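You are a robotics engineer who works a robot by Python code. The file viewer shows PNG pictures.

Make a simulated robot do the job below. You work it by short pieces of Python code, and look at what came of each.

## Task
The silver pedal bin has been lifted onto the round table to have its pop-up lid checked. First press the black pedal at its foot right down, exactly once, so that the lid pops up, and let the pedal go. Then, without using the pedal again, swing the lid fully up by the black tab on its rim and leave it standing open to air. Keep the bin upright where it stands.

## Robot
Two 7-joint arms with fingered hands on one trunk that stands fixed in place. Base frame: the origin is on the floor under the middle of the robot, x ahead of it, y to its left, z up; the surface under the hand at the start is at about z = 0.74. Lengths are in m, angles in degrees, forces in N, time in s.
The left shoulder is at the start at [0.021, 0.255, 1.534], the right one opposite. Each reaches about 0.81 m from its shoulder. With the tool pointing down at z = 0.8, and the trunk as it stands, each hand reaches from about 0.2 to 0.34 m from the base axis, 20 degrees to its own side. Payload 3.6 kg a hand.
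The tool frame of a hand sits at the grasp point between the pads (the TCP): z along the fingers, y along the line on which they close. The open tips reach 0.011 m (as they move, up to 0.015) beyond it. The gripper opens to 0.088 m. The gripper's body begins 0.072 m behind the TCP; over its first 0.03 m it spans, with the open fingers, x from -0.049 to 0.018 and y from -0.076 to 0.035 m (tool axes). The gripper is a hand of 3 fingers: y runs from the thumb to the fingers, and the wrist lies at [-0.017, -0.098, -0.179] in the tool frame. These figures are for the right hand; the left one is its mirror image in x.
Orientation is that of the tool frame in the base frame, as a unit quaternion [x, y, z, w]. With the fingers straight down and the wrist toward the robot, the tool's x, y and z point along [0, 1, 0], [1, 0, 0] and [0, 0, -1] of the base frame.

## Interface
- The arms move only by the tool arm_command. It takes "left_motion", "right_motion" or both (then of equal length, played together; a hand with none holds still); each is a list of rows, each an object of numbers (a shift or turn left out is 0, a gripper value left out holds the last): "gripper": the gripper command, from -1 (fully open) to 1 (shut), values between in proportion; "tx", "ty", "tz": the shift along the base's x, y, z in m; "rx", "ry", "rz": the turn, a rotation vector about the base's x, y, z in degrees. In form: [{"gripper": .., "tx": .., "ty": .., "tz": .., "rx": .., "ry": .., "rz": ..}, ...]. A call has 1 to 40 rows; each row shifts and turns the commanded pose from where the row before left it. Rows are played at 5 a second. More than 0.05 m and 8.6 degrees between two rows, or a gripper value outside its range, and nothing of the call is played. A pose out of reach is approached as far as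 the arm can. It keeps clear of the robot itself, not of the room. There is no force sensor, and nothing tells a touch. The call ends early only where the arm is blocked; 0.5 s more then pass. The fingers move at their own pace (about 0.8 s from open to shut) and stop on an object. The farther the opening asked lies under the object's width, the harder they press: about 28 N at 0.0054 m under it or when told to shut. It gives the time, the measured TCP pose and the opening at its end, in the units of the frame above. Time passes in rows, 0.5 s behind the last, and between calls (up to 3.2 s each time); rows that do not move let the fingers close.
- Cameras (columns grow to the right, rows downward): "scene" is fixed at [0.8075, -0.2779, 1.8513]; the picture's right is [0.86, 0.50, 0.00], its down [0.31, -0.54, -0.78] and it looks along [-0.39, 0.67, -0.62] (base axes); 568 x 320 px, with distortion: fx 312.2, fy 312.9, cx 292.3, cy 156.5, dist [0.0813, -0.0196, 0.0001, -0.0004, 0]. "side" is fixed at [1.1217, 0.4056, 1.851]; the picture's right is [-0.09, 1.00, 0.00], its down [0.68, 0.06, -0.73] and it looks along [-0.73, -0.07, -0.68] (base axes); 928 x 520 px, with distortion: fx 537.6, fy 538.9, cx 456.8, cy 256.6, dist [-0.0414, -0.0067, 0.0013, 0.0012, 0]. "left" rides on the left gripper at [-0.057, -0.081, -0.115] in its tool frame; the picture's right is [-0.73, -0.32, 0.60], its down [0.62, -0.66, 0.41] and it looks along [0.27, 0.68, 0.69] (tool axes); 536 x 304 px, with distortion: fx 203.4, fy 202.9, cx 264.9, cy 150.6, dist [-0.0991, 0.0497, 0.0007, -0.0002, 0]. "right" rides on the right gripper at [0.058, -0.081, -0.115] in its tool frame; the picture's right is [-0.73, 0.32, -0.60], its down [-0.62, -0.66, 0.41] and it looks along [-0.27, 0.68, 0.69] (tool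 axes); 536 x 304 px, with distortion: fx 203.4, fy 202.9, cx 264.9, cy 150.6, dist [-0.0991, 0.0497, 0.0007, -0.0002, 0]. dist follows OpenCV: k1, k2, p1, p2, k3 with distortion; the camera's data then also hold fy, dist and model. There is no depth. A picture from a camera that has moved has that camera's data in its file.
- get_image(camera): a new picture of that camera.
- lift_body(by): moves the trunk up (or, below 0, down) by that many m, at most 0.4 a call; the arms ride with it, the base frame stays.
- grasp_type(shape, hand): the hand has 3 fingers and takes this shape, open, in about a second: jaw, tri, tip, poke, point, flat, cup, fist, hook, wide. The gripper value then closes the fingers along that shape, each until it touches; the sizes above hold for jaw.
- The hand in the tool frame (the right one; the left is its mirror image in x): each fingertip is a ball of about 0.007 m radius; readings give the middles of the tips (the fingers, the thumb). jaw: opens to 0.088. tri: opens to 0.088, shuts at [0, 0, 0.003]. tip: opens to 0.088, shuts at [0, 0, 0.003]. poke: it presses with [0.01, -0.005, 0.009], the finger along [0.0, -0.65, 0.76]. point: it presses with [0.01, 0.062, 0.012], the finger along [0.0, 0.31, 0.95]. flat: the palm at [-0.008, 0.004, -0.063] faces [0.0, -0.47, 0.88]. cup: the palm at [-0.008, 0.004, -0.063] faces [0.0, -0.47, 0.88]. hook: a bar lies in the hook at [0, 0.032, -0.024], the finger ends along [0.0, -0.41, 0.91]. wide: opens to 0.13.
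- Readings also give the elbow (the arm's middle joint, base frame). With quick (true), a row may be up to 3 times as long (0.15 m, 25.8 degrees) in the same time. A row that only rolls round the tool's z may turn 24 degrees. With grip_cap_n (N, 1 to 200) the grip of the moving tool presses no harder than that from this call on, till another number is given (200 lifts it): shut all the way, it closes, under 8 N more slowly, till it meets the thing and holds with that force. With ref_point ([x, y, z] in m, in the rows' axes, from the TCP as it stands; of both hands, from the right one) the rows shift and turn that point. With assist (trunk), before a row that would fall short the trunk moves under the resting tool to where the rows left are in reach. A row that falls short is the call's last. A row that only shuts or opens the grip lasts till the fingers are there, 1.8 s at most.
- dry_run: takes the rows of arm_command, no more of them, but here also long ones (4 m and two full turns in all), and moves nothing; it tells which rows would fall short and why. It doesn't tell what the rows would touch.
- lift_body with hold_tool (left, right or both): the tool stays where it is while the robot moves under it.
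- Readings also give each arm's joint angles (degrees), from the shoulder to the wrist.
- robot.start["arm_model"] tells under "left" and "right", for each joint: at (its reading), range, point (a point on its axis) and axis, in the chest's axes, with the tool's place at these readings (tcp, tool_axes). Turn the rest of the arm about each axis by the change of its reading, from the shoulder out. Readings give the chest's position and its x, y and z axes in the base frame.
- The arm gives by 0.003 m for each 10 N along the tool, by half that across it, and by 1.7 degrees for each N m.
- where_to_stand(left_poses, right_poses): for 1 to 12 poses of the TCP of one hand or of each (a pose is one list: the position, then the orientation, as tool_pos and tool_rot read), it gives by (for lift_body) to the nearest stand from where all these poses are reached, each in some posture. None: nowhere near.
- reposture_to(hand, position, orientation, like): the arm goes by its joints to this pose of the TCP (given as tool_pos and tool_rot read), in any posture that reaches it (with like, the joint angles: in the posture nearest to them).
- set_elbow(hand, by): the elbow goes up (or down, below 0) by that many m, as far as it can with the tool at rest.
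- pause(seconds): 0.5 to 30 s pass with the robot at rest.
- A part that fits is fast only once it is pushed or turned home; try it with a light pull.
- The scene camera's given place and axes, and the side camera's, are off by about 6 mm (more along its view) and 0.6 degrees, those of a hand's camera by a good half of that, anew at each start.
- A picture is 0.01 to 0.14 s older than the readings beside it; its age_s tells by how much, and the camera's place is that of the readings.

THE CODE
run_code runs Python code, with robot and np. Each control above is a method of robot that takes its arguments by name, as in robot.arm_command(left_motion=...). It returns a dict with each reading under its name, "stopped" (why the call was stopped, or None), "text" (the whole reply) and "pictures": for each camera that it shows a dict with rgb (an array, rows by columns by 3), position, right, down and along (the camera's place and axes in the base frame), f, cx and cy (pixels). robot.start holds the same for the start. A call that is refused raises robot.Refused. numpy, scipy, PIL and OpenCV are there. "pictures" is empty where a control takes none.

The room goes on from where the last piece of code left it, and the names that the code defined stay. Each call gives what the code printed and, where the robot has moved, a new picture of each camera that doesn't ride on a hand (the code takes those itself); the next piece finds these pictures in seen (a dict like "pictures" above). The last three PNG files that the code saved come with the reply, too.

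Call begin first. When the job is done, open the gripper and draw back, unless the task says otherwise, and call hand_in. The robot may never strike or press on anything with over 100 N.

Request:
begin()

```text
The code runs in /workdir/runs/start0.
clock: 0.0
left_tool_pos: [0.3165, 0.4775, 1.5372]
left_tool_rot: [0.707, 0.707, -0.001, -0.001]
left_gripper_width: 0.0875
left_shape: jaw
left_fingertips: [[-0.0102, 0.0518, 0.0039], [0.0101, 0.0509, 0.0032], [-0.0007, -0.0501, 0.0008]]
left_joint angles: [56.3, 110.6, -27.9, 118.2, 104.1, -74.6, 17.9]
left_elbow: [-0.047, 0.5518, 1.6091]
right_tool_pos: [0.4123, 0.0438, 1.4439]
right_tool_rot: [0.707, 0.707, -0.001, 0.0]
right_gripper_width: 0.0876
right_shape: jaw
right_fingertips: [[0.01, 0.051, 0.0022], [-0.01, 0.051, 0.003], [-0.0005, -0.0512, 0.0009]]
right_joint angles: [100.2, 6.5, -82.9, 104.5, -115.3, 99.8, -85.9]
right_elbow: [0.329, -0.2634, 1.5946]
trunk travel left (down, up): [-0.675, 0.082]
chest position: [0.0042, 0.0026, 1.5341]
chest axes: [[1.0, 0.0, -0.0034], [0.0, 1.0, -0.0015], [0.0034, 0.0015, 1.0]]
at 0 s; pictures: scene, side
```

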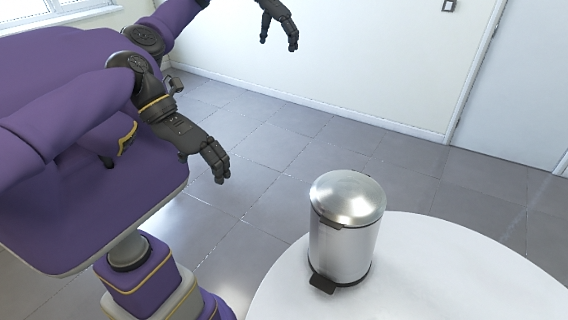

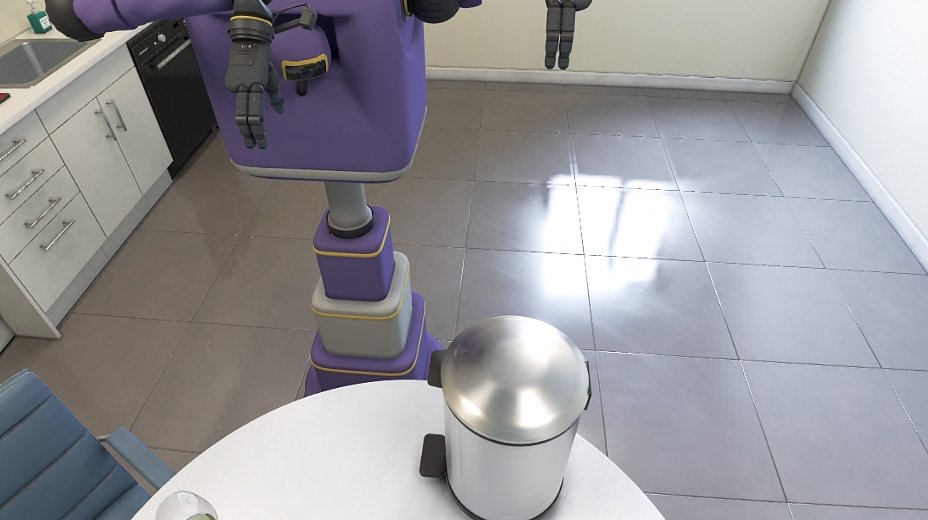

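```python
import cv2, json
from PIL import Image
print(robot.start.keys())
print(robot.start['arm_model'])
P=robot.start['pictures']
for k,v in P.items():
    print(k,{a:b for a,b in v.items() if a!='rgb'})
def crop(p,box,s,name):
    im=Image.fromarray(p['rgb']).crop(box); im=im.resize((im.width*s,im.height*s),Image.BICUBIC); im.save(name)
crop(P['scene'],(280,150,420,310),6,'a.png')
crop(P['side'],(400,300,620,520),4,'b.png')
L=robot.get_image(camera='left')['pictures']['left']; R=robot.get_image(camera='right')['pictures']['right']
Image.fromarray(np.vstack([L['rgb'],R['rgb']])).resize((1072,1216)).save('c.png')
```

```text
dict_keys(['stopped', 'text', 'clock', 'left_tool_pos', 'left_tool_rot', 'left_gripper_width', 'left_shape', 'left_fingertips', 'left_joint angles', 'left_elbow', 'right_tool_pos', 'right_tool_rot', 'right_gripper_width', 'right_shape', 'right_fingertips', 'right_joint angles', 'right_elbow', 'trunk travel left (down, up)', 'chest position', 'chest axes', 'pictures', 'arm_model'])
{'left': {'at': [56.3, 110.61, -27.86, 118.17, 104.07, -74.62, 17.88], 'range': [[-66.0, 170.0], [-23.0, 147.0], [-147.0, 147.0], [2.0, 144.0], [-164.0, 164.0], [-115.0, 115.0], [-172.0, 172.0]], 'point': [[0.0172, 0.1843, 0.0011], [0.0172, 0.2524, 0.0012], [-0.0103, 0.3399, 0.0195], [-0.0494, 0.5491, 0.0768], [0.0369, 0.548, 0.1203], [0.2113, 0.4898, 0.1876], [0.2446, 0.4899, 0.1438]], 'axis': [[0.0, -1.0, -0.0015], [0.5533, -0.0012, 0.833], [0.2932, -0.9357, -0.1961], [0.4308, 0.3125, -0.8466], [-0.8908, 0.2973, -0.3435], [-0.2448, -0.9511, -0.1884], [-0.6052, -0.0019, 0.796]], 'slides': [False, False, False, False, False, False, False], 'tcp': [0.3099, 0.4734, 0.009], 'tool_axes': [[0.0004, 1.0, 0.0027], [1.0, -0.0004, 0.0043], [0.0043, 0.0027, -1.0]]}, 'right': {'at':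 [100.21, 6.51, -82.89, 104.5, -115.28, 99.77, -85.88], 'range': [[-66.0, 170.0], [-23.0, 147.0], [-147.0, 147.0], [2.0, 144.0], [-164.0, 164.0], [-115.0, 115.0], [-172.0, 172.0]], 'point': [[0.0172, -0.1888, 0.0005], [0.0172, -0.2569, 0.0004], [0.1087, -0.2675, 0.0171], [0.3247, -0.2635, 0.0601], [0.3383, -0.169, 0.0748], [0.3072, 0.0235, 0.0933], [0.3404, 0.0236, 0.0495]], 'axis': [[0.0, -1.0, -0.0015], [0.179, 0.0014, -0.9839], [0.9775, -0.1135, 0.1777], [-0.1914, -0.1245, 0.9736], [-0.1591, 0.9827, 0.0944], [-0.794, -0.0706, -0.6037], [0.6052, 0.0017, -0.7961]], 'slides': [False, False, False, False, False, False, False], 'tcp': [0.4057, 0.0406, -0.0852], 'tool_axes': [[0.0, 1.0, 0.0021], [1.0, 0.0, 0.0042], [0.0042, 0.0021, -1.0]]}}
scene {'position': array([ 0.8075, -0.2779,  1.8513]), 'right': array([0.8637, 0.5039, 0.    ]), 'down': array([ 0.3149, -0.5397, -0.7808]), 'along': array([-0.3935,  0.6744, -0.6248]), 'f': 312.2, 'cx': 292.3, 'cy': 156.5, 'fy': 312.9, 'dist': array([ 0.0813, -0.0196,  0.0001, -0.0004,  0.    ]), 'model': 'radial', 'age_s': 0.092}
right {'position': array([0.3316, 0.1019, 1.5611]), 'right': array([ 0.3183, -0.735 ,  0.5986]), 'down': array([-0.6663, -0.6227, -0.4103]), 'along': array([ 0.6743, -0.2683, -0.688 ]), 'f': 203.4, 'cx': 264.9, 'cy': 150.6, 'fy': 202.9, 'dist': array([-0.0991,  0.0497,  0.0007, -0.0002,  0.    ]), 'model': 'radial', 'age_s': 0.033}
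left {'position': array([0.2343, 0.4212, 1.6542]), 'right': array([-0.3205, -0.7353, -0.5971]), 'down': array([-0.6638,  0.624 , -0.4122]), 'along': array([ 0.6757,  0.2642, -0.6882]), 'f': 203.4, 'cx': 264.9, 'cy': 150.6, 'fy': 202.9, 'dist': array([-0.0991,  0.0497,  0.0007, -0.0002,  0.    ]), 'model': 'radial', 'age_s': 0.031}
side {'position': array([1.1217, 0.4056, 1.851 ]), 'right': array([-0.0926,  0.9957,  0.    ]), 'down': array([ 0.6757,  0.0629, -0.7345]), 'along': array([-0.7313, -0.068 , -0.6787]), 'f': 537.6, 'cx': 456.8, 'cy': 256.6, 'fy': 538.9, 'dist': array([-0.0414, -0.0067,  0.0013,  0.0012,  0.    ]), 'model': 'radial', 'age_s': 0.088}
at 0 s; pictures: a.png, b.png, c.png
```

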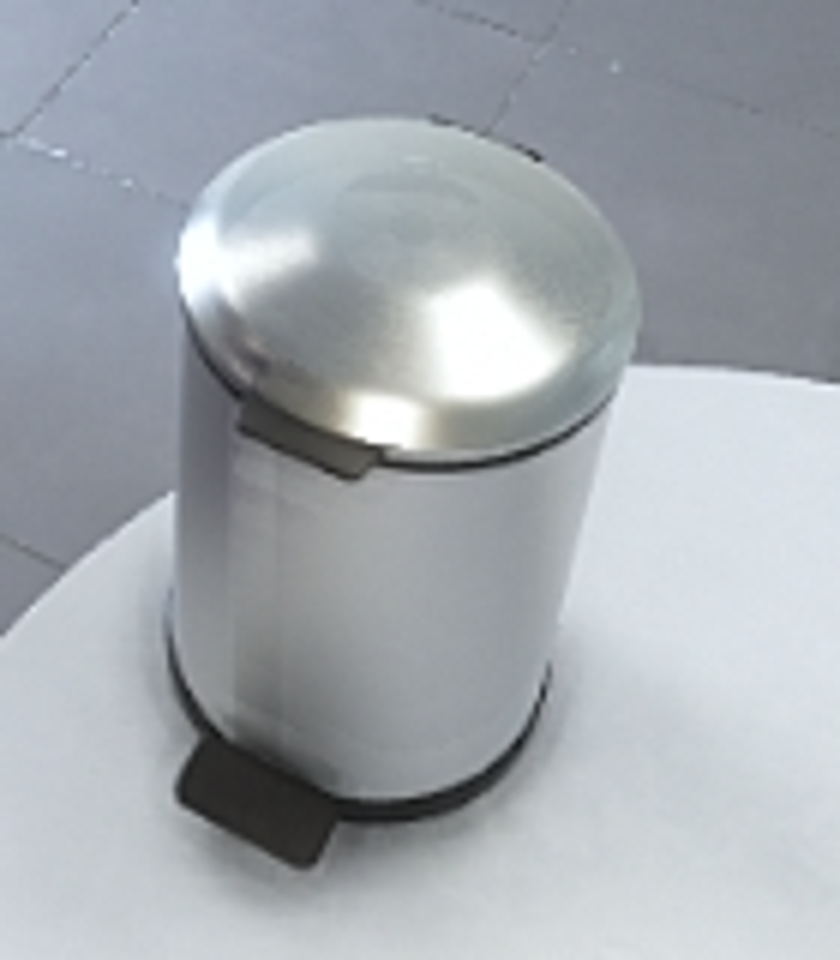

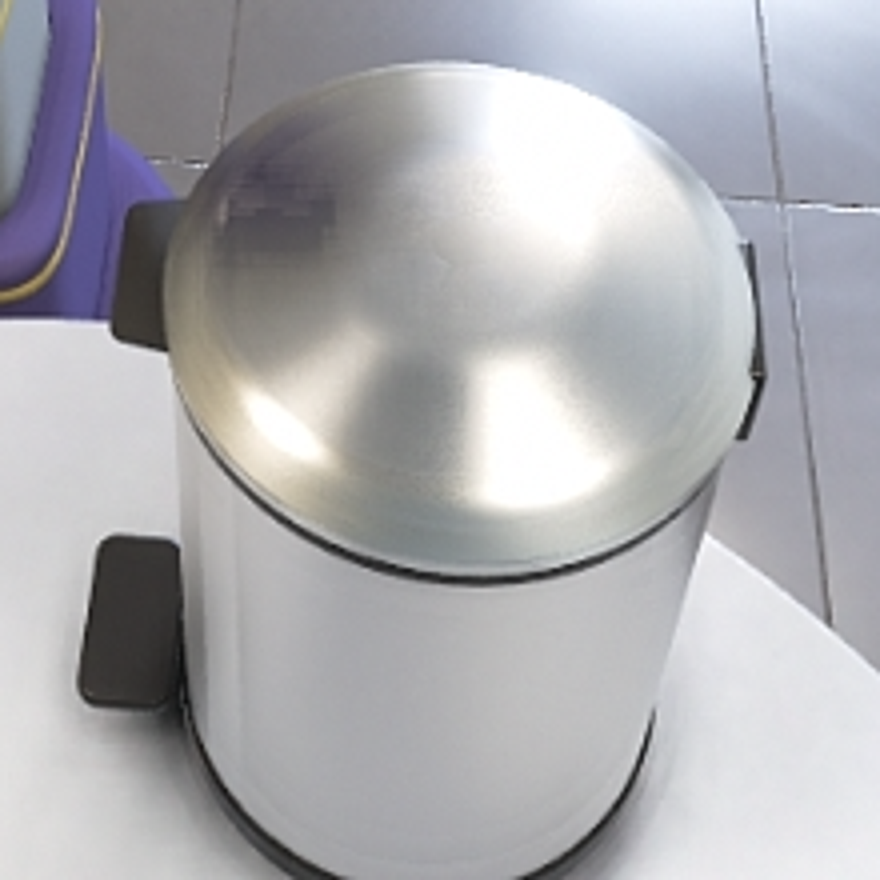

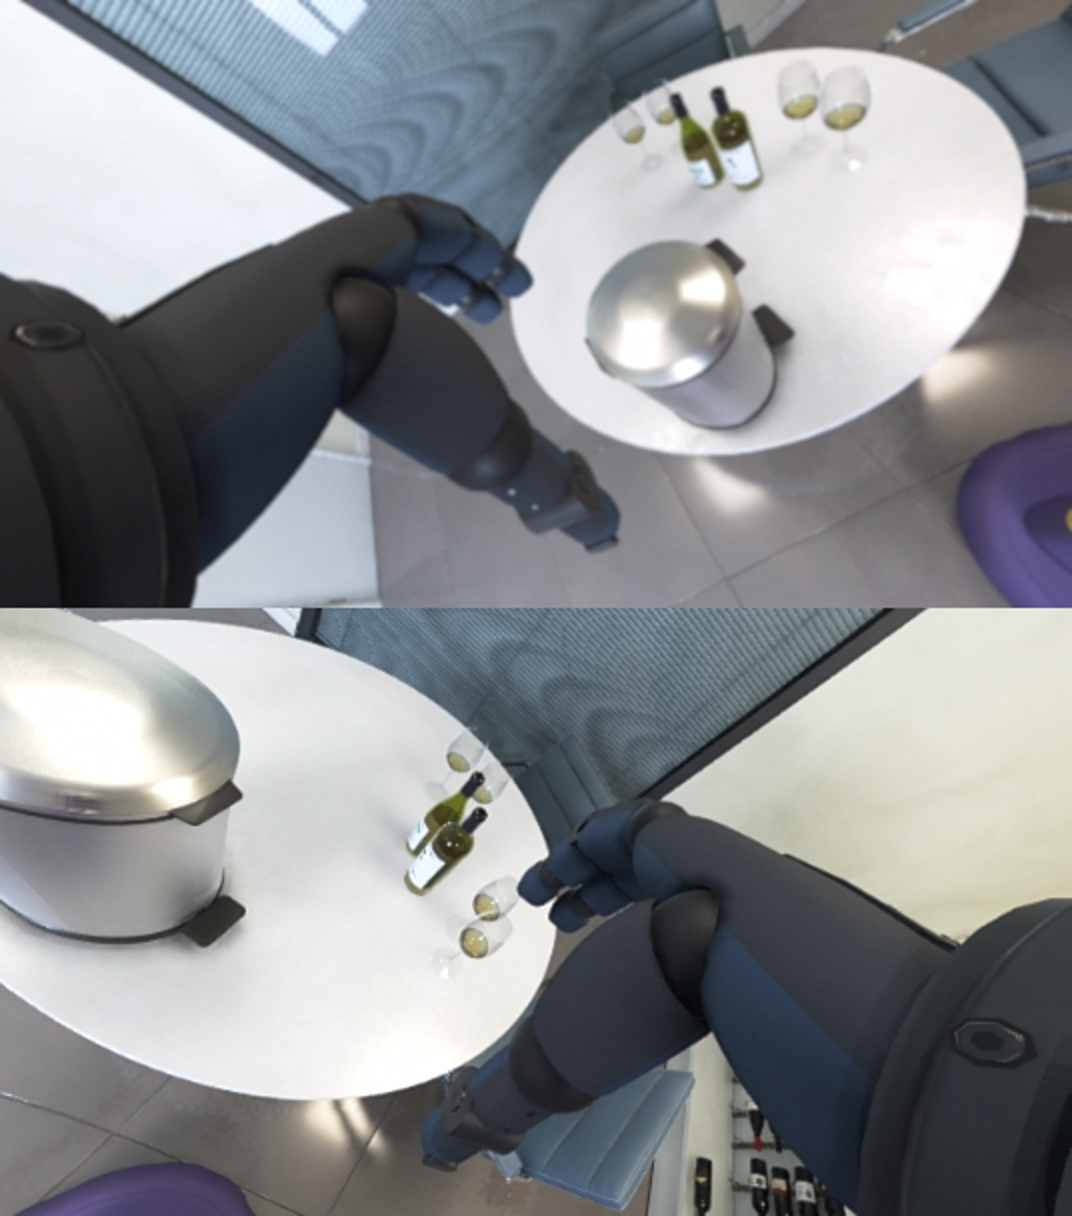

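```python
from scipy.spatial.transform import Rotation as Rot
from scipy.optimize import least_squares
np.set_printoptions(precision=4,suppress=True)
def K(p): return np.array([[p['f'],0,p['cx']],[0,p['fy'],p['cy']],[0,0,1]])
def RM(p): return np.array([p['right'],p['down'],p['along']])
def ray(p,uv):
    n=cv2.undistortPointsIter(np.array([[uv]],float),K(p),np.array(p['dist'],float),None,None,(3,100,1e-9))[0,0]
    d=RM(p).T@np.array([n[0],n[1],1]); return np.array(p['position']),d/np.linalg.norm(d)
def proj(p,X):
    X=np.atleast_2d(np.array(X,float)); c=(X-p['position'])@RM(p).T
    return cv2.projectPoints(c,np.zeros(3),np.zeros(3),K(p),np.array(p['dist'],float))[0][:,0]
def tri(obs):
    A=np.zeros((3,3));b=np.zeros(3);rs=[ray(p,uv) for p,uv in obs]
    for o,d in rs:
        M=np.eye(3)-np.outer(d,d);A+=M;b+=M@o
    X=np.linalg.solve(A,b)
    return X,[round(float(np.linalg.norm(np.cross(X-o,d))),4) for o,d in rs]
def onz(p,uv,z):
    o,d=ray(p,uv); return o+d*(z-o[2])/d[2]
def un(uv,off,s): return ((uv[0]+.5)/s-.5+off[0],(uv[1]+.5)/s-.5+off[1])
S0=P['scene'];D0=P['side'];L0=L;R0=R
sc=lambda u,v:(S0,un((u,v),(280,150),6)); sd=lambda u,v:(D0,un((u,v),(400,300),4))
print('pedal L',tri([sc(172,798),sd(100,534)]))
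print('pedal R',tri([sc(312,875),sd(76,708)]))
print('tab L',tri([sc(235,432),sd(128,202)]))
print('tab R',tri([sc(358,483),sd(108,342)]))
print('hinge L',tri([sc(432,115),sd(752,243)]))
print('hinge R',tri([sc(545,155),sd(765,375)]))
crop(R0,(0,0,150,190),6,'a.png'); crop(L0,(280,100,420,230),7,'b.png')
```

```text
pedal L (array([0.5454, 0.279 , 0.7852]), [0.0067, 0.0067])
pedal R (array([0.6384, 0.28  , 0.7809]), [0.0047, 0.0047])
tab L (array([0.5575, 0.3069, 1.0965]), [0.0053, 0.0053])
tab R (array([0.626 , 0.3082, 1.0957]), [0.0032, 0.0032])
hinge L (array([0.5586, 0.5743, 1.1072]), [0.0018, 0.0018])
hinge R (array([0.6281, 0.5723, 1.1105]), [0.004, 0.004])
at 0 s; pictures: a.png, b.png
```

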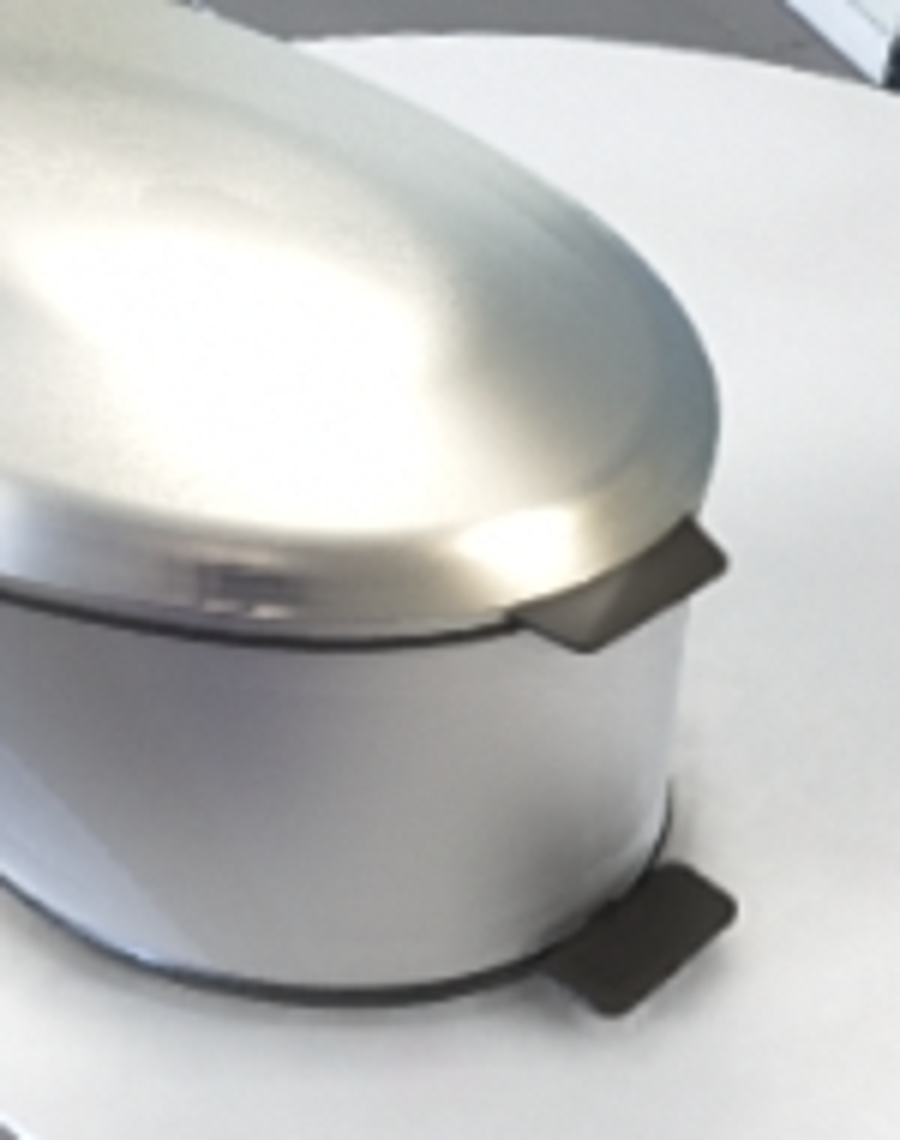

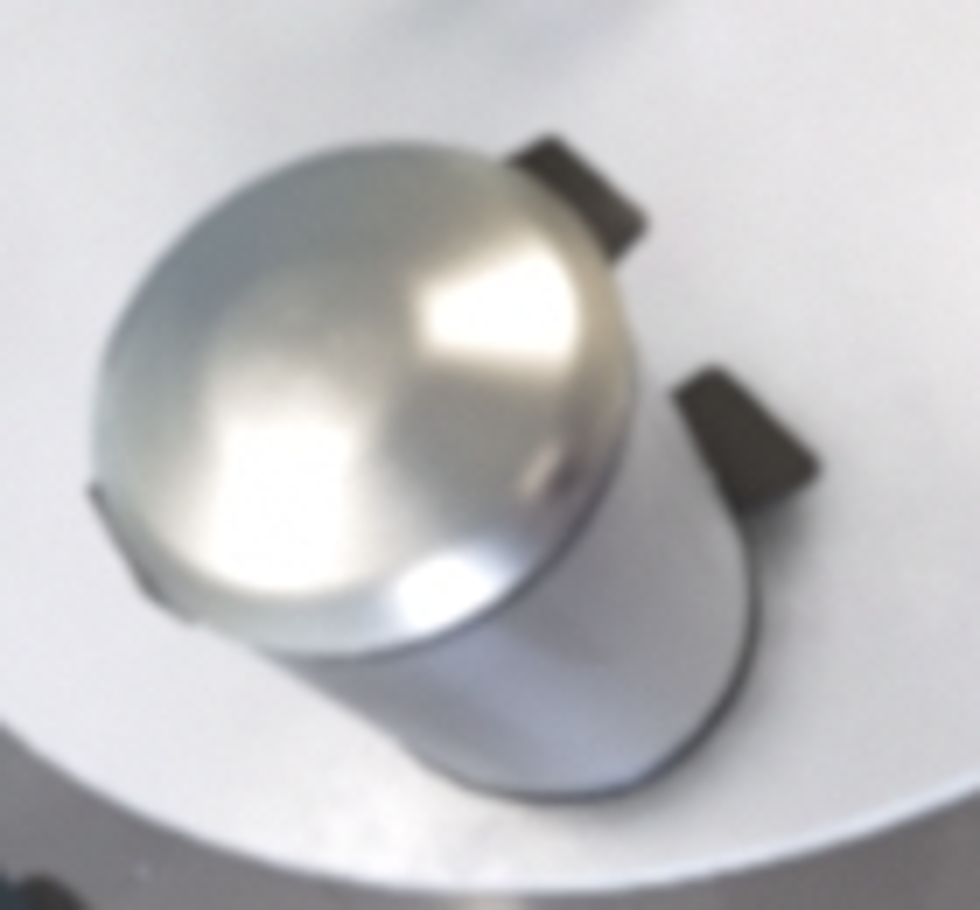

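```python
rr=lambda u,v:(R0,un((u,v),(0,0),6)); ll=lambda u,v:(L0,un((u,v),(280,100),7))
pts={'pedal L':[sc(172,798),sd(100,534),rr(610,1025),ll(826,468)],
'pedal R':[sc(312,875),sd(76,708),rr(745,908),ll(717,360)],
'tab L':[sc(235,432),sd(128,202),rr(586,657),ll(652,222)],
'tab R':[sc(358,483),sd(108,342),rr(733,563),ll(552,130)]}
for k,o in pts.items():
    print(k,tri(o),tri(o[2:]),tri(o[1:]))
# rim circle (black band)
rim=[sc(187,318),sc(215,370),sc(400,465),sc(470,468),sc(550,445),sc(605,405),sd(195,425),sd(260,500),sd(350,555),sd(480,580),sd(600,558),sd(690,503),rr(0,592),rr(150,630),rr(330,645),rr(490,627),ll(330,660),ll(450,635),ll(540,570),ll(600,490)]
base=[sc(170,650),sc(195,720),sc(380,812),sc(460,793),sc(520,745),sc(548,685),sd(195,755),sd(240,830),sd(600,830),sd(650,740),rr(0,880),rr(150,968),rr(330,997),rr(480,975),rr(660,850),ll(480,785),ll(570,798),ll(660,770),ll(730,690),ll(757,600)]
for nm,o,z in(('rim',rim,1.09),('base',base,.75)):
    f=lambda v:[np.linalg.norm(onz(p,uv,v[2])[:2]-v[:2])-v[3] for p,uv in o]
    r=least_squares(f,[.59,.45,z,.12]);print(nm,r.x,r.fun)
```

```text
pedal L (array([0.5456, 0.2802, 0.786 ]), [0.0074, 0.0061, 0.0028, 0.0015]) (array([0.5433, 0.2811, 0.7933]), [0.0012, 0.0012]) (array([0.5431, 0.2815, 0.7936]), [0.0008, 0.0013, 0.0012])
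pedal R (array([0.6391, 0.2802, 0.7836]), [0.0053, 0.0043, 0.0028, 0.0015]) (array([0.6349, 0.2805, 0.7937]), [0.0008, 0.0008]) (array([0.637 , 0.2813, 0.7889]), [0.0013, 0.0007, 0.0018])
tab L (array([0.5576, 0.3081, 1.0971]), [0.0061, 0.0048, 0.0021, 0.0009]) (array([0.556 , 0.3089, 1.1003]), [0.0006, 0.0006]) (array([0.5553, 0.3089, 1.1015]), [0.0003, 0.0008, 0.0007])
tab R (array([0.6258, 0.3089, 1.0966]), [0.0042, 0.0024, 0.003, 0.0013]) (array([0.6212, 0.309 , 1.1035]), [0.0002, 0.0002]) (array([0.624 , 0.3095, 1.0995]), [0.0007, 0.0013, 0.0013])
rim [0.5912 0.4513 1.0821 0.1206] [ 0.0008  0.0012  0.003   0.0052  0.0056  0.0069 -0.0019 -0.0044 -0.0048
 -0.0046 -0.003   0.0004 -0.0012 -0.0001 -0.0021 -0.0046  0.0019  0.0018
 -0.     -0.    ]
base [0.5939 0.4533 0.7598 0.1231] [ 0.0001  0.0038  0.0034  0.0021  0.0023  0.0044 -0.0029 -0.0041 -0.0052
  0.0015  0.0015  0.0017 -0.0011 -0.0059 -0.0023 -0.003   0.0001  0.0019
 -0.0005  0.0022]
at 0 s; pictures: none, as the robot has not moved
```

```python
R_std=Rot.from_matrix(np.array([[0,1,0],[1,0,0],[0,0,-1]],float).T)
def ori(yaw=0,pitch=0,roll=0):
    # pitch>0: tool z tips forward (+x) ; roll>0: tool z tips to +y ; then yaw about z
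    return Rot.from_euler('z',yaw,degrees=True)*Rot.from_euler('x',roll,degrees=True)*Rot.from_euler('y',-pitch,degrees=True)*R_std
def pose(p,R): return list(map(float,p))+list(map(float,R.as_quat()))
for yaw,pitch,roll in [(0,0,25),(0,20,25),(30,20,15),(45,20,10),(45,30,0),(60,30,0),(30,35,15)]:
    Rr=ori(yaw,pitch,roll)
    r=robot.where_to_stand(left_poses=[pose([.59,.297,.765],Rr),pose([.59,.29,.88],Rr)])
    print(yaw,pitch,roll,Rr.apply([0,0,1]),Rr.apply([0,-.65,.76]),Rr.apply([.017,-.098,-.179]),r['text'])
```

```text
0 0 25 [ 0.      0.4226 -0.9063] [-0.65    0.3212 -0.6888] [-0.098  -0.0602  0.1694] by: -0.4
0 20 25 [ 0.342   0.3971 -0.8517] [-0.3509  0.3958 -0.8487] [-0.1533 -0.0415  0.1293] by: -0.4
30 20 15 [ 0.1746  0.3816 -0.9077] [-0.425   0.0345 -0.9046] [-0.1236 -0.0926  0.1345] by: -0.4
45 20 10 [ 0.1265  0.3572 -0.9254] [-0.3631 -0.1331 -0.9223] [-0.1037 -0.1131  0.1356] by: -0.4
45 30 0 [ 0.3536  0.3536 -0.866 ] [-0.1293 -0.1293 -0.9832] [-0.1353 -0.1113  0.106 ] by: -0.4
60 30 0 [ 0.25   0.433 -0.866] [-0.0915 -0.1584 -0.9832] [-0.1019 -0.1425  0.106 ] by: -0.5
30 35 15 [ 0.3907  0.4704 -0.7912] [-0.2124  0.1748 -0.9615] [-0.1549 -0.0975  0.0917] by: -0.4
at 0 s; pictures: scene, side
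```

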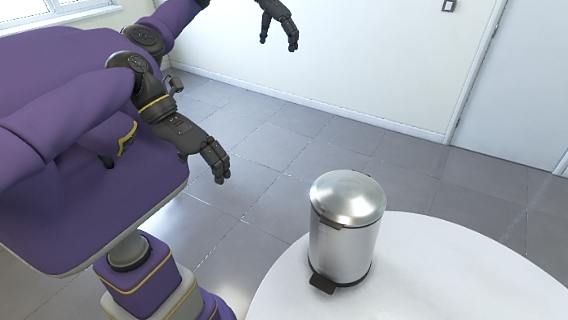

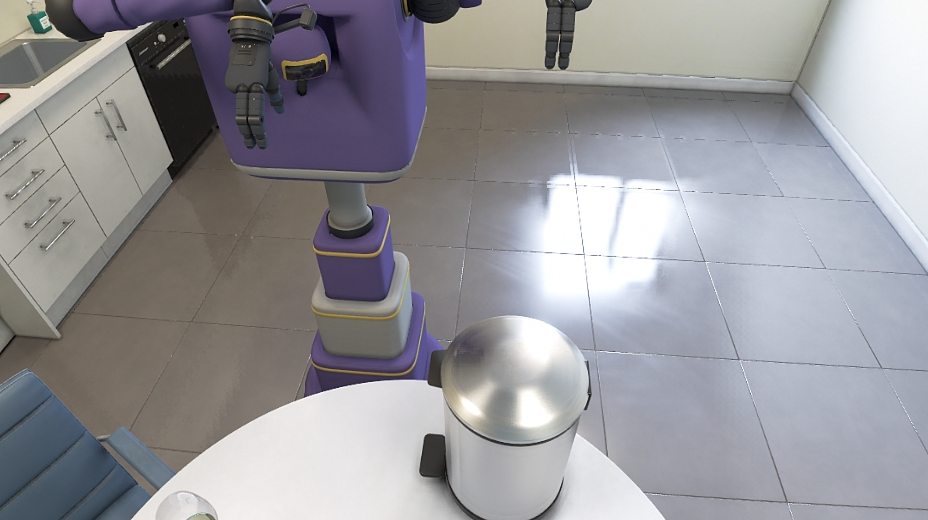

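```python
print([onz(D0,uv,.74) for uv in [(135,518),(200,455),(300,400),(400,380),(600,452),(660,516)]])
st=robot.start
def upd(r):
    global st
    st=r
    if r['stopped']: print('STOPPED',r['stopped'])
    return r
def cur(h): return np.array(st[h+'_tool_pos']),Rot.from_quat(st[h+'_tool_rot'])
def rows_to(p0,R0_,p1,R1,step=.03,ang=6,n=None,g=None):
    dp=np.array(p1)-p0; rv=(R1*R0_.inv()).as_rotvec(degrees=True)
    if n is None: n=max(1,int(np.ceil(max(np.linalg.norm(dp)/step,np.linalg.norm(rv)/ang))))
    row=dict(zip(['tx','ty','tz','rx','ry','rz'],map(float,np.r_[dp,rv]/n)))
    if g is not None: row['gripper']=g
    return [dict(row) for _ in range(n)]
def show(h):
    p,R_=cur(h); print(h,p,R_.as_quat(),'j',st[h+'_joint angles'],'el',st[h+'_elbow'],'w',st[h+'_gripper_width'],'chest',st['chest position'],'t',st['clock'])
def go(h,p1,R1=None,dry=False,**k):
    p0,R0_=cur(h); R1=R0_ if R1 is None else R1
    rows=rows_to(p0,R0_,p1,R1,**k)
    if dry: print(robot.dry_run(**{h+'_motion':rows})['text']); return
    r=upd(robot.arm_command(**{h+'_motion':rows})); show(h); return r
go('right',[.36,-.12,1.46],ori(30))
r=upd(robot.lift_body(by=-.2)); print(r['text'])
```

```text
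[array([ 0.7632, -0.2867,  0.74  ]), array([ 0.6164, -0.2105,  0.74  ]), array([ 0.4576, -0.0307,  0.74  ]), array([0.3789, 0.197 , 0.74  ]), array([0.5238, 0.6659, 0.74  ]), array([0.6536, 0.7743, 0.74  ])]
right [ 0.3578 -0.1186  1.4605] [0.4988 0.8667 0.001  0.001 ] j [98.2, 47.1, -74.4, 134.1, -102.6, 81.7, -121.3] el [0.2512, -0.4652, 1.5745] w 0.0876 chest [0.0024, 0.0003, 1.5339] t 1.7
clock: 4.7
left_tool_pos: [0.3142, 0.4773, 1.3392]
left_tool_rot: [0.707, 0.707, -0.001, -0.001]
left_gripper_width: 0.0875
left_shape: jaw
left_fingertips: [[-0.0102, 0.0518, 0.0039], [0.0101, 0.0509, 0.0032], [-0.0007, -0.0501, 0.0008]]
left_joint angles: [59.2, 114.0, -30.2, 119.5, 106.3, -72.5, 16.6]
left_elbow: [-0.0498, 0.5454, 1.4157]
right_tool_pos: [0.3597, -0.1193, 1.2613]
right_tool_rot: [0.499, 0.867, 0.001, 0.001]
right_gripper_width: 0.0876
right_shape: jaw
right_fingertips: [[0.01, 0.051, 0.0022], [-0.01, 0.051, 0.003], [-0.0005, -0.0512, 0.0009]]
right_joint angles: [88.9, 44.2, -61.5, 136.2, -104.8, 91.2, -121.7]
right_elbow: [0.2723, -0.4539, 1.3371]
trunk travel left (down, up): [-0.475, 0.282]
chest position: [0.0137, 0.0001, 1.3344]
chest axes: [[0.9995, 0.0, -0.0321], [0.0, 1.0, -0.0007], [0.0321, 0.0007, 0.9995]]
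at 5 s; pictures: scene, side
```

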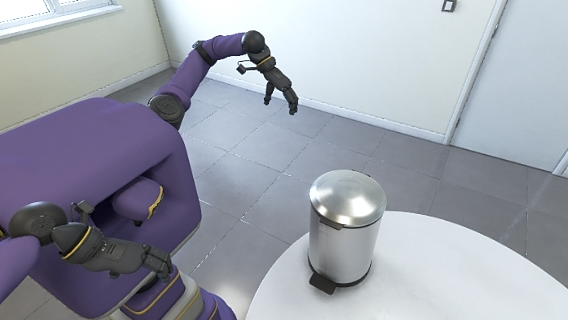

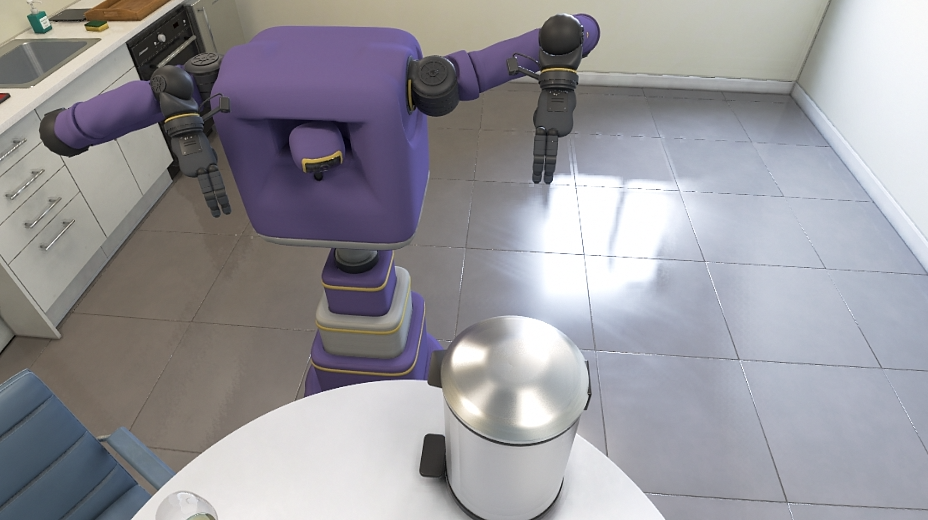

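```python
Rp=ori(30,30,15)
go('left',[.45,.2,1.25],Rp,dry=True)
go('left',[.45,.2,1.25],Rp)
r=upd(robot.grasp_type(shape='poke',hand='left')); print(r['left_fingertips'])
r=upd(robot.lift_body(by=-.2)); show('left'); show('right'); print(r['chest axes'])
def snap(*cams):
    return [robot.get_image(camera=c)['pictures'][c] for c in cams]
L,R=snap('left','right')
Image.fromarray(np.vstack([L['rgb'],R['rgb']])).resize((1072,1216)).save('c.png')
```

```text
every row is in reach
left fingertips at the last pose, as now bent (base frame): [[0.497, 0.208, 1.27], [0.488, 0.225, 1.276], [0.409, 0.183, 1.225]]
left [0.4536 0.2006 1.2487] [0.51  0.811 0.286 0.021] j [128.1, 23.7, -121.5, 129.0, 58.3, -106.5, 117.8] el [0.2805, 0.3561, 1.4963] w 0.0875 chest [0.0153, 0.0004, 1.3325] t 10.7
[[-0.0095, 0.0034, 0.0057], [0.0096, 0.0039, 0.0047], [-0.029, 0.0441, -0.0363]]
left [0.4517 0.1976 1.0518] [0.51  0.811 0.286 0.021] j [132.8, 24.6, -115.3, 137.8, 62.4, -115.6, 123.3] el [0.3286, 0.3609, 1.2876] w 0.0002 chest [0.0608, -0.0, 1.1348] t 15.5
right [ 0.3597 -0.1212  1.0613] [0.5   0.866 0.001 0.   ] j [92.0, 41.5, -53.4, 144.4, -102.2, 99.6, -114.2] el [0.3261, -0.4439, 1.123] w 0.0876 chest [0.0608, -0.0, 1.1348] t 15.5
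[[0.9885, 0.0, -0.1515], [0.0, 1.0, 0.0002], [0.1515, -0.0002, 0.9885]]
at 16 s; pictures: scene, side, c.png
```

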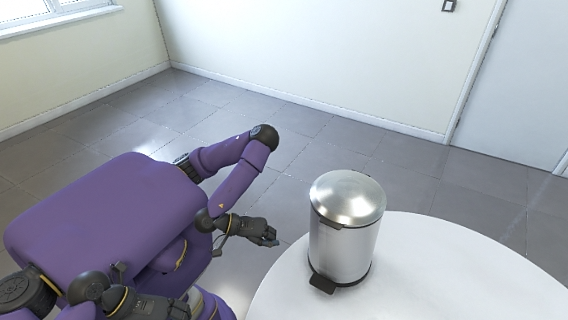

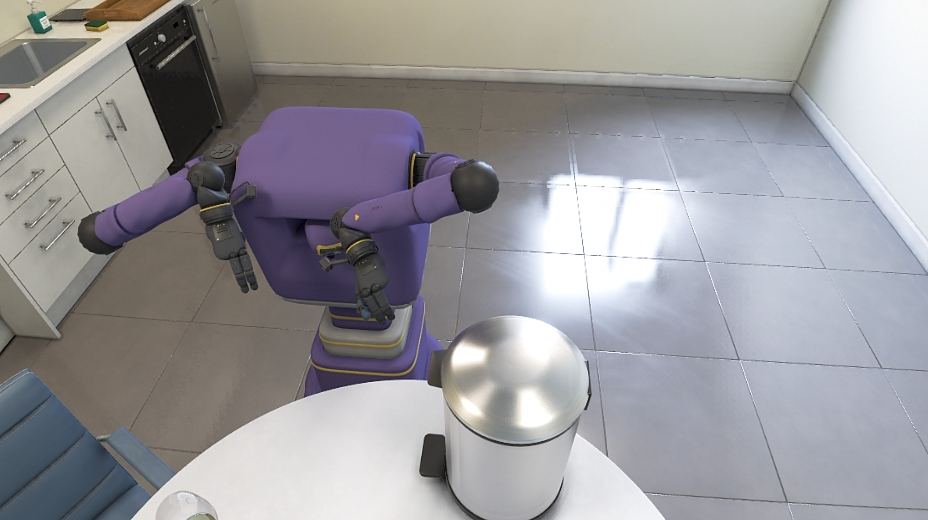

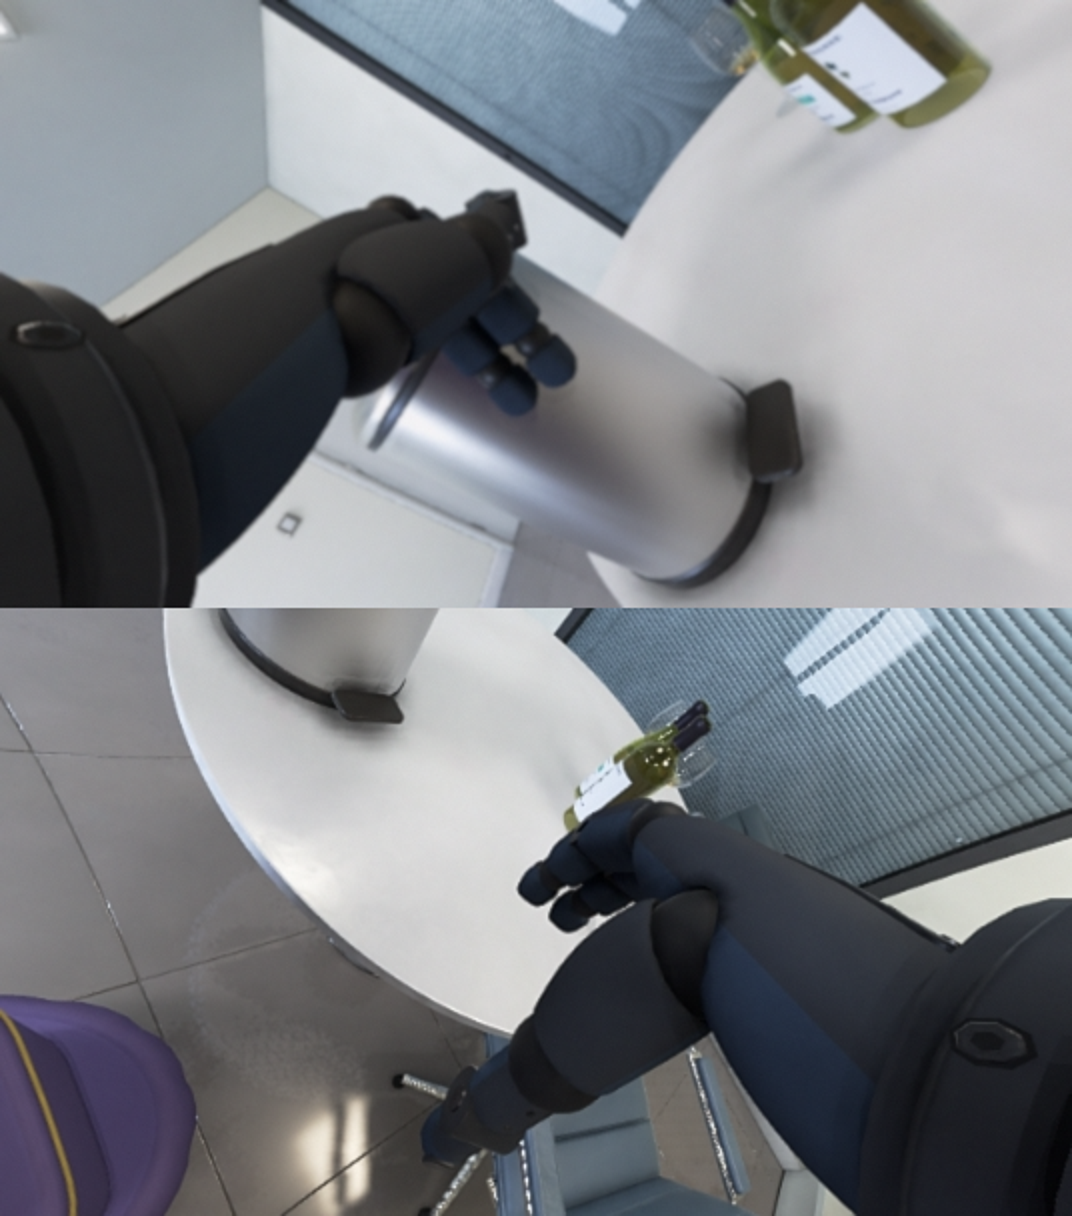

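```python
L1,R1=L,R
crop(L1,(350,170,430,260),10,'a.png'); crop(R1,(140,20,220,80),10,'b.png')
for yaw,pitch,roll in [(30,30,15),(30,30,0),(45,30,0),(45,40,0),(60,35,0),(30,40,10)]:
    print(yaw,pitch,roll); go('left',[.59,.297,.76],ori(yaw,pitch,roll),dry=True)
print(robot.dry_run(left_motion=[{'tz':-.01}]).keys())
```

```text
30 30 15
every row is in reach
left fingertips at the last pose, as now bent (base frame): [[0.594, 0.292, 0.753], [0.584, 0.309, 0.758], [0.625, 0.274, 0.803]]
30 30 0
every row is in reach
left fingertips at the last pose, as now bent (base frame): [[0.595, 0.291, 0.756], [0.585, 0.308, 0.756], [0.619, 0.286, 0.812]]
45 30 0
every row is in reach
left fingertips at the last pose, as now bent (base frame): [[0.596, 0.293, 0.756], [0.582, 0.307, 0.756], [0.621, 0.294, 0.812]]
45 40 0
every row is in reach
left fingertips at the last pose, as now bent (base frame): [[0.597, 0.294, 0.756], [0.583, 0.308, 0.756], [0.615, 0.287, 0.815]]
60 35 0
every row is in reach
left fingertips at the last pose, as now bent (base frame): [[0.598, 0.296, 0.756], [0.58, 0.306, 0.756], [0.619, 0.299, 0.814]]
30 40 10
every row is in reach
left fingertips at the last pose, as now bent (base frame): [[0.595, 0.292, 0.754], [0.585, 0.309, 0.758], [0.615, 0.273, 0.809]]
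dict_keys(['stopped', 'text', 'every row is in reach', 'left fingertips at the last pose, as now bent (base frame)', 'pictures'])
at 16 s; pictures: scene, side, a.png, b.png
```

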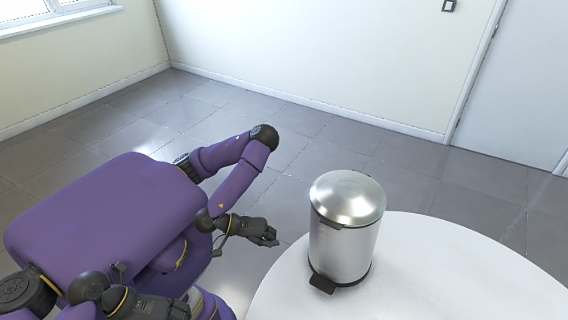

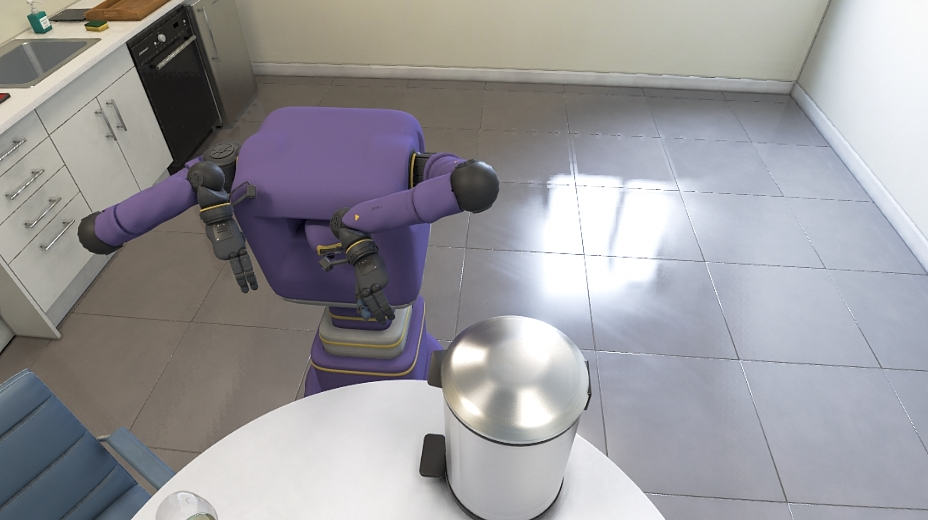

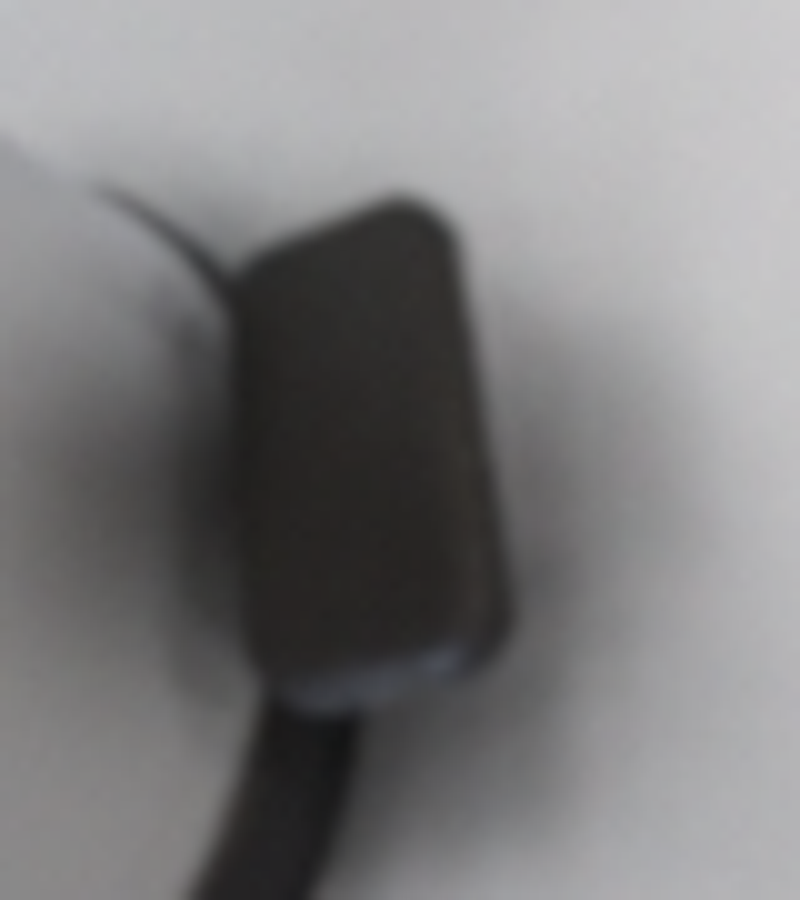

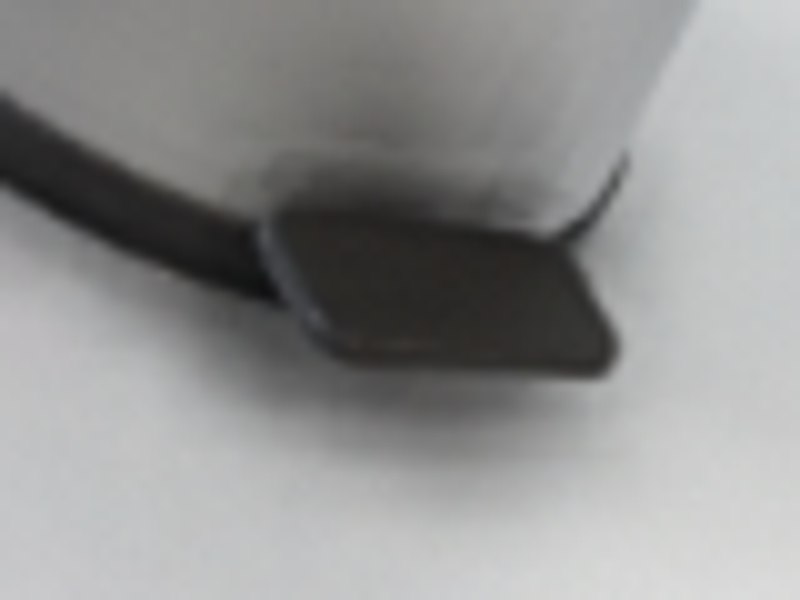

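```python
l1=lambda u,v:(L1,un((u,v),(350,170),10)); r1=lambda u,v:(R1,un((u,v),(140,20),10))
print(tri([l1(497,640),r1(338,345),rr(610,1020),ll(826,468),sd(100,534)]))
print(tri([l1(440,178),r1(628,355),rr(745,908),ll(717,360),sd(76,706)]))
print(tri([l1(265,695),r1(258,205)]),tri([l1(235,272),r1(562,240)]))
Rp=ori(45,36,5)
for nm,v in dict(cam=[-.057,-.081,-.115],wrist=[.017,-.098,-.179],kn=[.01,.042,-.035],tipa=[-.0095,.0034,.0057],tipb=[.0096,.0039,.0047]).items(): print(nm,Rp.apply(v))
go('right',[.42,-.06,1.0],ori(65,15))
go('left',[.55,.25,.90],Rp)
L,R=snap('left','right')
Image.fromarray(np.vstack([L['rgb'],R['rgb']])).resize((1072,1216)).save('c.png')
```

```text
(array([0.5439, 0.2806, 0.7879]), [0.0043, 0.0017, 0.0037, 0.0024, 0.0038])
(array([0.6361, 0.2807, 0.7864]), [0.0048, 0.0036, 0.0027, 0.0019, 0.0017])
(array([0.5313, 0.3082, 0.8028]), [0.0023, 0.0023]) (array([0.6166, 0.3081, 0.8037]), [0.0002, 0.0002])
cam [-0.0512 -0.1371  0.0403]
wrist [-0.1371 -0.1239  0.0884]
kn [0.0057 0.0133 0.0537]
tipa [ 0.0108 -0.0022 -0.0034]
tipb [-0.0027  0.011  -0.0007]
right [ 0.4219 -0.0612  0.9992] [0.218  0.9671 0.128  0.027 ] j [71.7, 43.5, -55.5, 131.5, -109.5, 63.5, -163.3] el [0.303, -0.452, 1.0346] w 0.0876 chest [0.0622, -0.0007, 1.1325] t 17.9
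left [0.5484 0.2531 0.9005] [0.374  0.8729 0.303  0.08  ] j [114.3, 18.8, -136.6, 113.1, 43.7, -107.3, 142.7] el [0.3733, 0.3371, 1.1902] w 0.0002 chest [0.0631, -0.0001, 1.1313] t 19.8
at 20 s; pictures: scene, side, c.png
```

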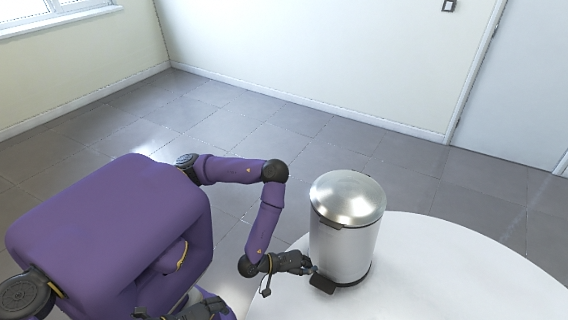

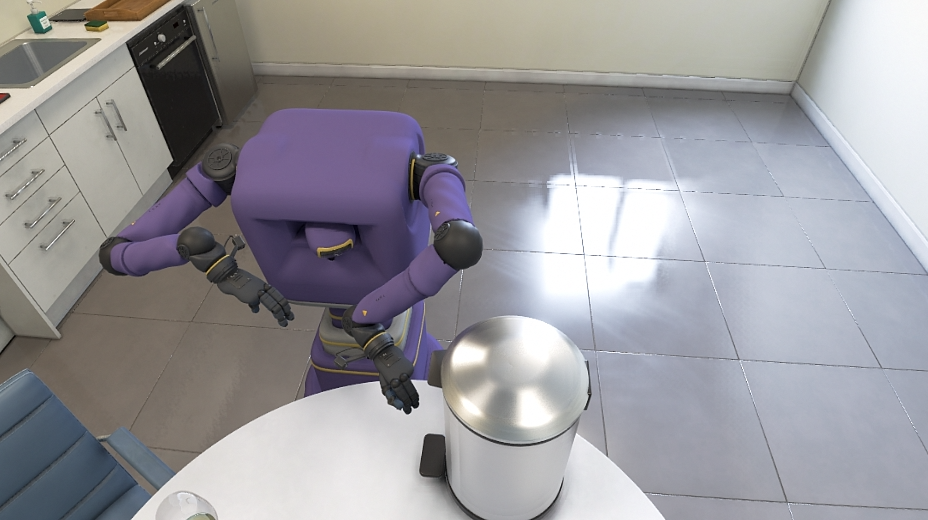

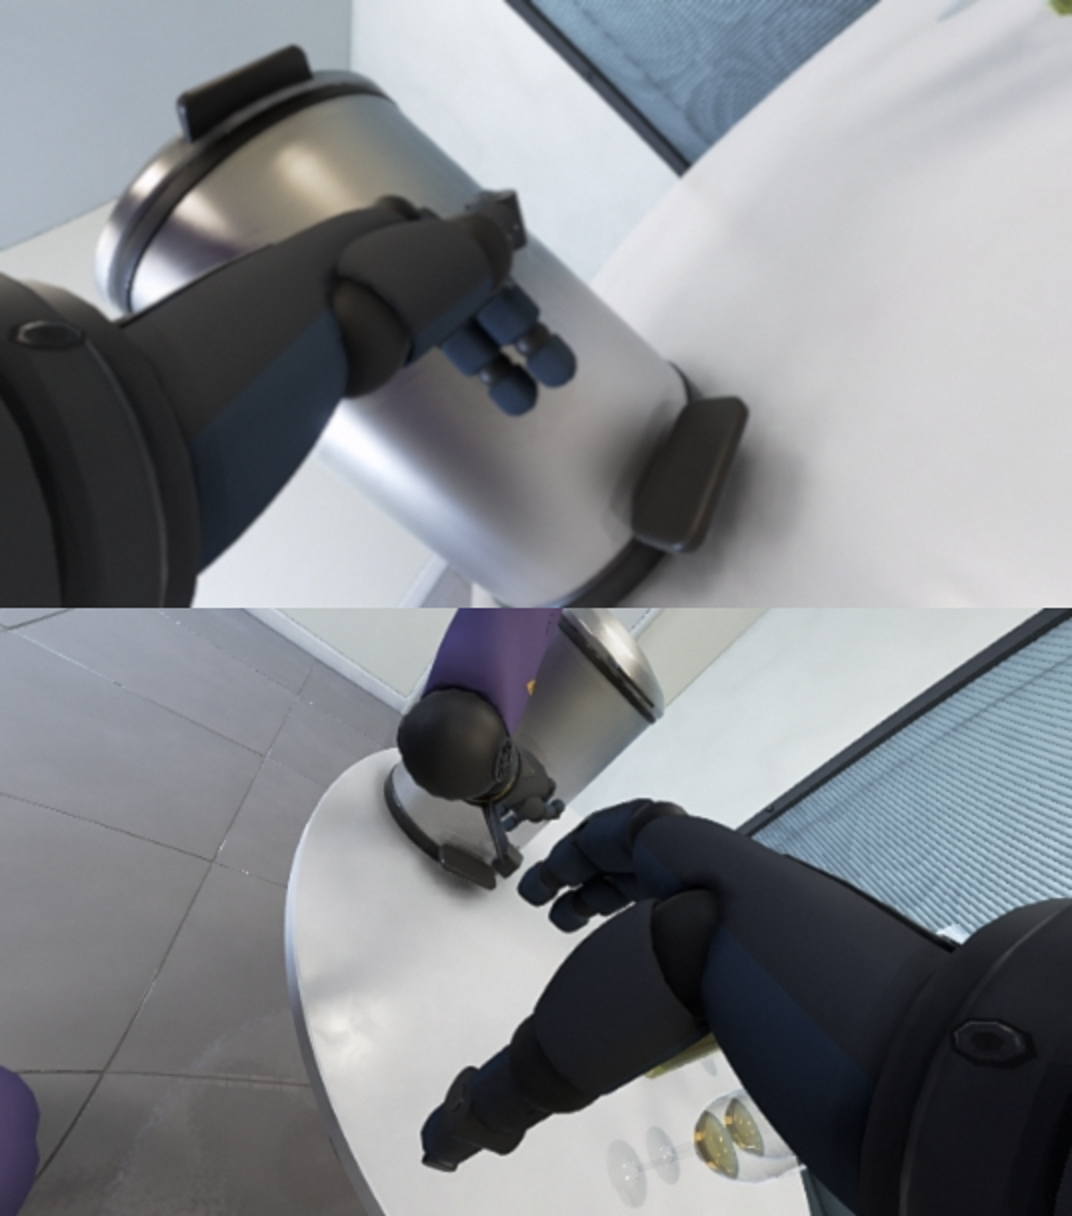

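```python
L2,R2=L,R
go('left',[.58,.285,.85],Rp,step=.02)
go('left',[.585,.295,.828],Rp,step=.01)
def tips(h):
    p,R_=cur(h); return p+R_.apply(st[h+'_fingertips'])
print(tips('left'))
def views(name='c.png'):
    global L,R,S,D
    L,R,S,D=snap('left','right','scene','side')
    a=Image.fromarray(L['rgb']).resize((1072,608),Image.BICUBIC)
    b=Image.fromarray(S['rgb']).crop((250,110,410,320)).resize((480,630),Image.BICUBIC)
    c=Image.fromarray(D['rgb']).crop((340,205,636,520)).resize((592,630),Image.BICUBIC)
    im=Image.new('RGB',(1072,1238)); im.paste(a,(0,0)); im.paste(b,(0,608)); im.paste(c,(480,608)); im.save(name)
views()
crop(R,(150,40,330,180),5,'b.png')
```

```text
left [0.5798 0.285  0.8495] [0.3749 0.8739 0.3    0.076 ] j [103.5, 23.9, -134.4, 102.5, 32.0, -102.4, 136.7] el [0.3711, 0.3629, 1.1379] w 0.0002 chest [0.0622, 0.0007, 1.1346] t 20.9
left [0.5846 0.2928 0.8282] [0.3782 0.8714 0.3021 0.08  ] j [100.0, 25.4, -133.3, 100.1, 27.6, -101.5, 135.8] el [0.3708, 0.3695, 1.1141] w 0.0002 chest [0.063, -0.0005, 1.131] t 21.9
[[0.5931 0.2872 0.8239]
 [0.5789 0.302  0.8262]
 [0.6162 0.2802 0.8803]]
at 22 s; pictures: scene, side, c.png, b.png
```

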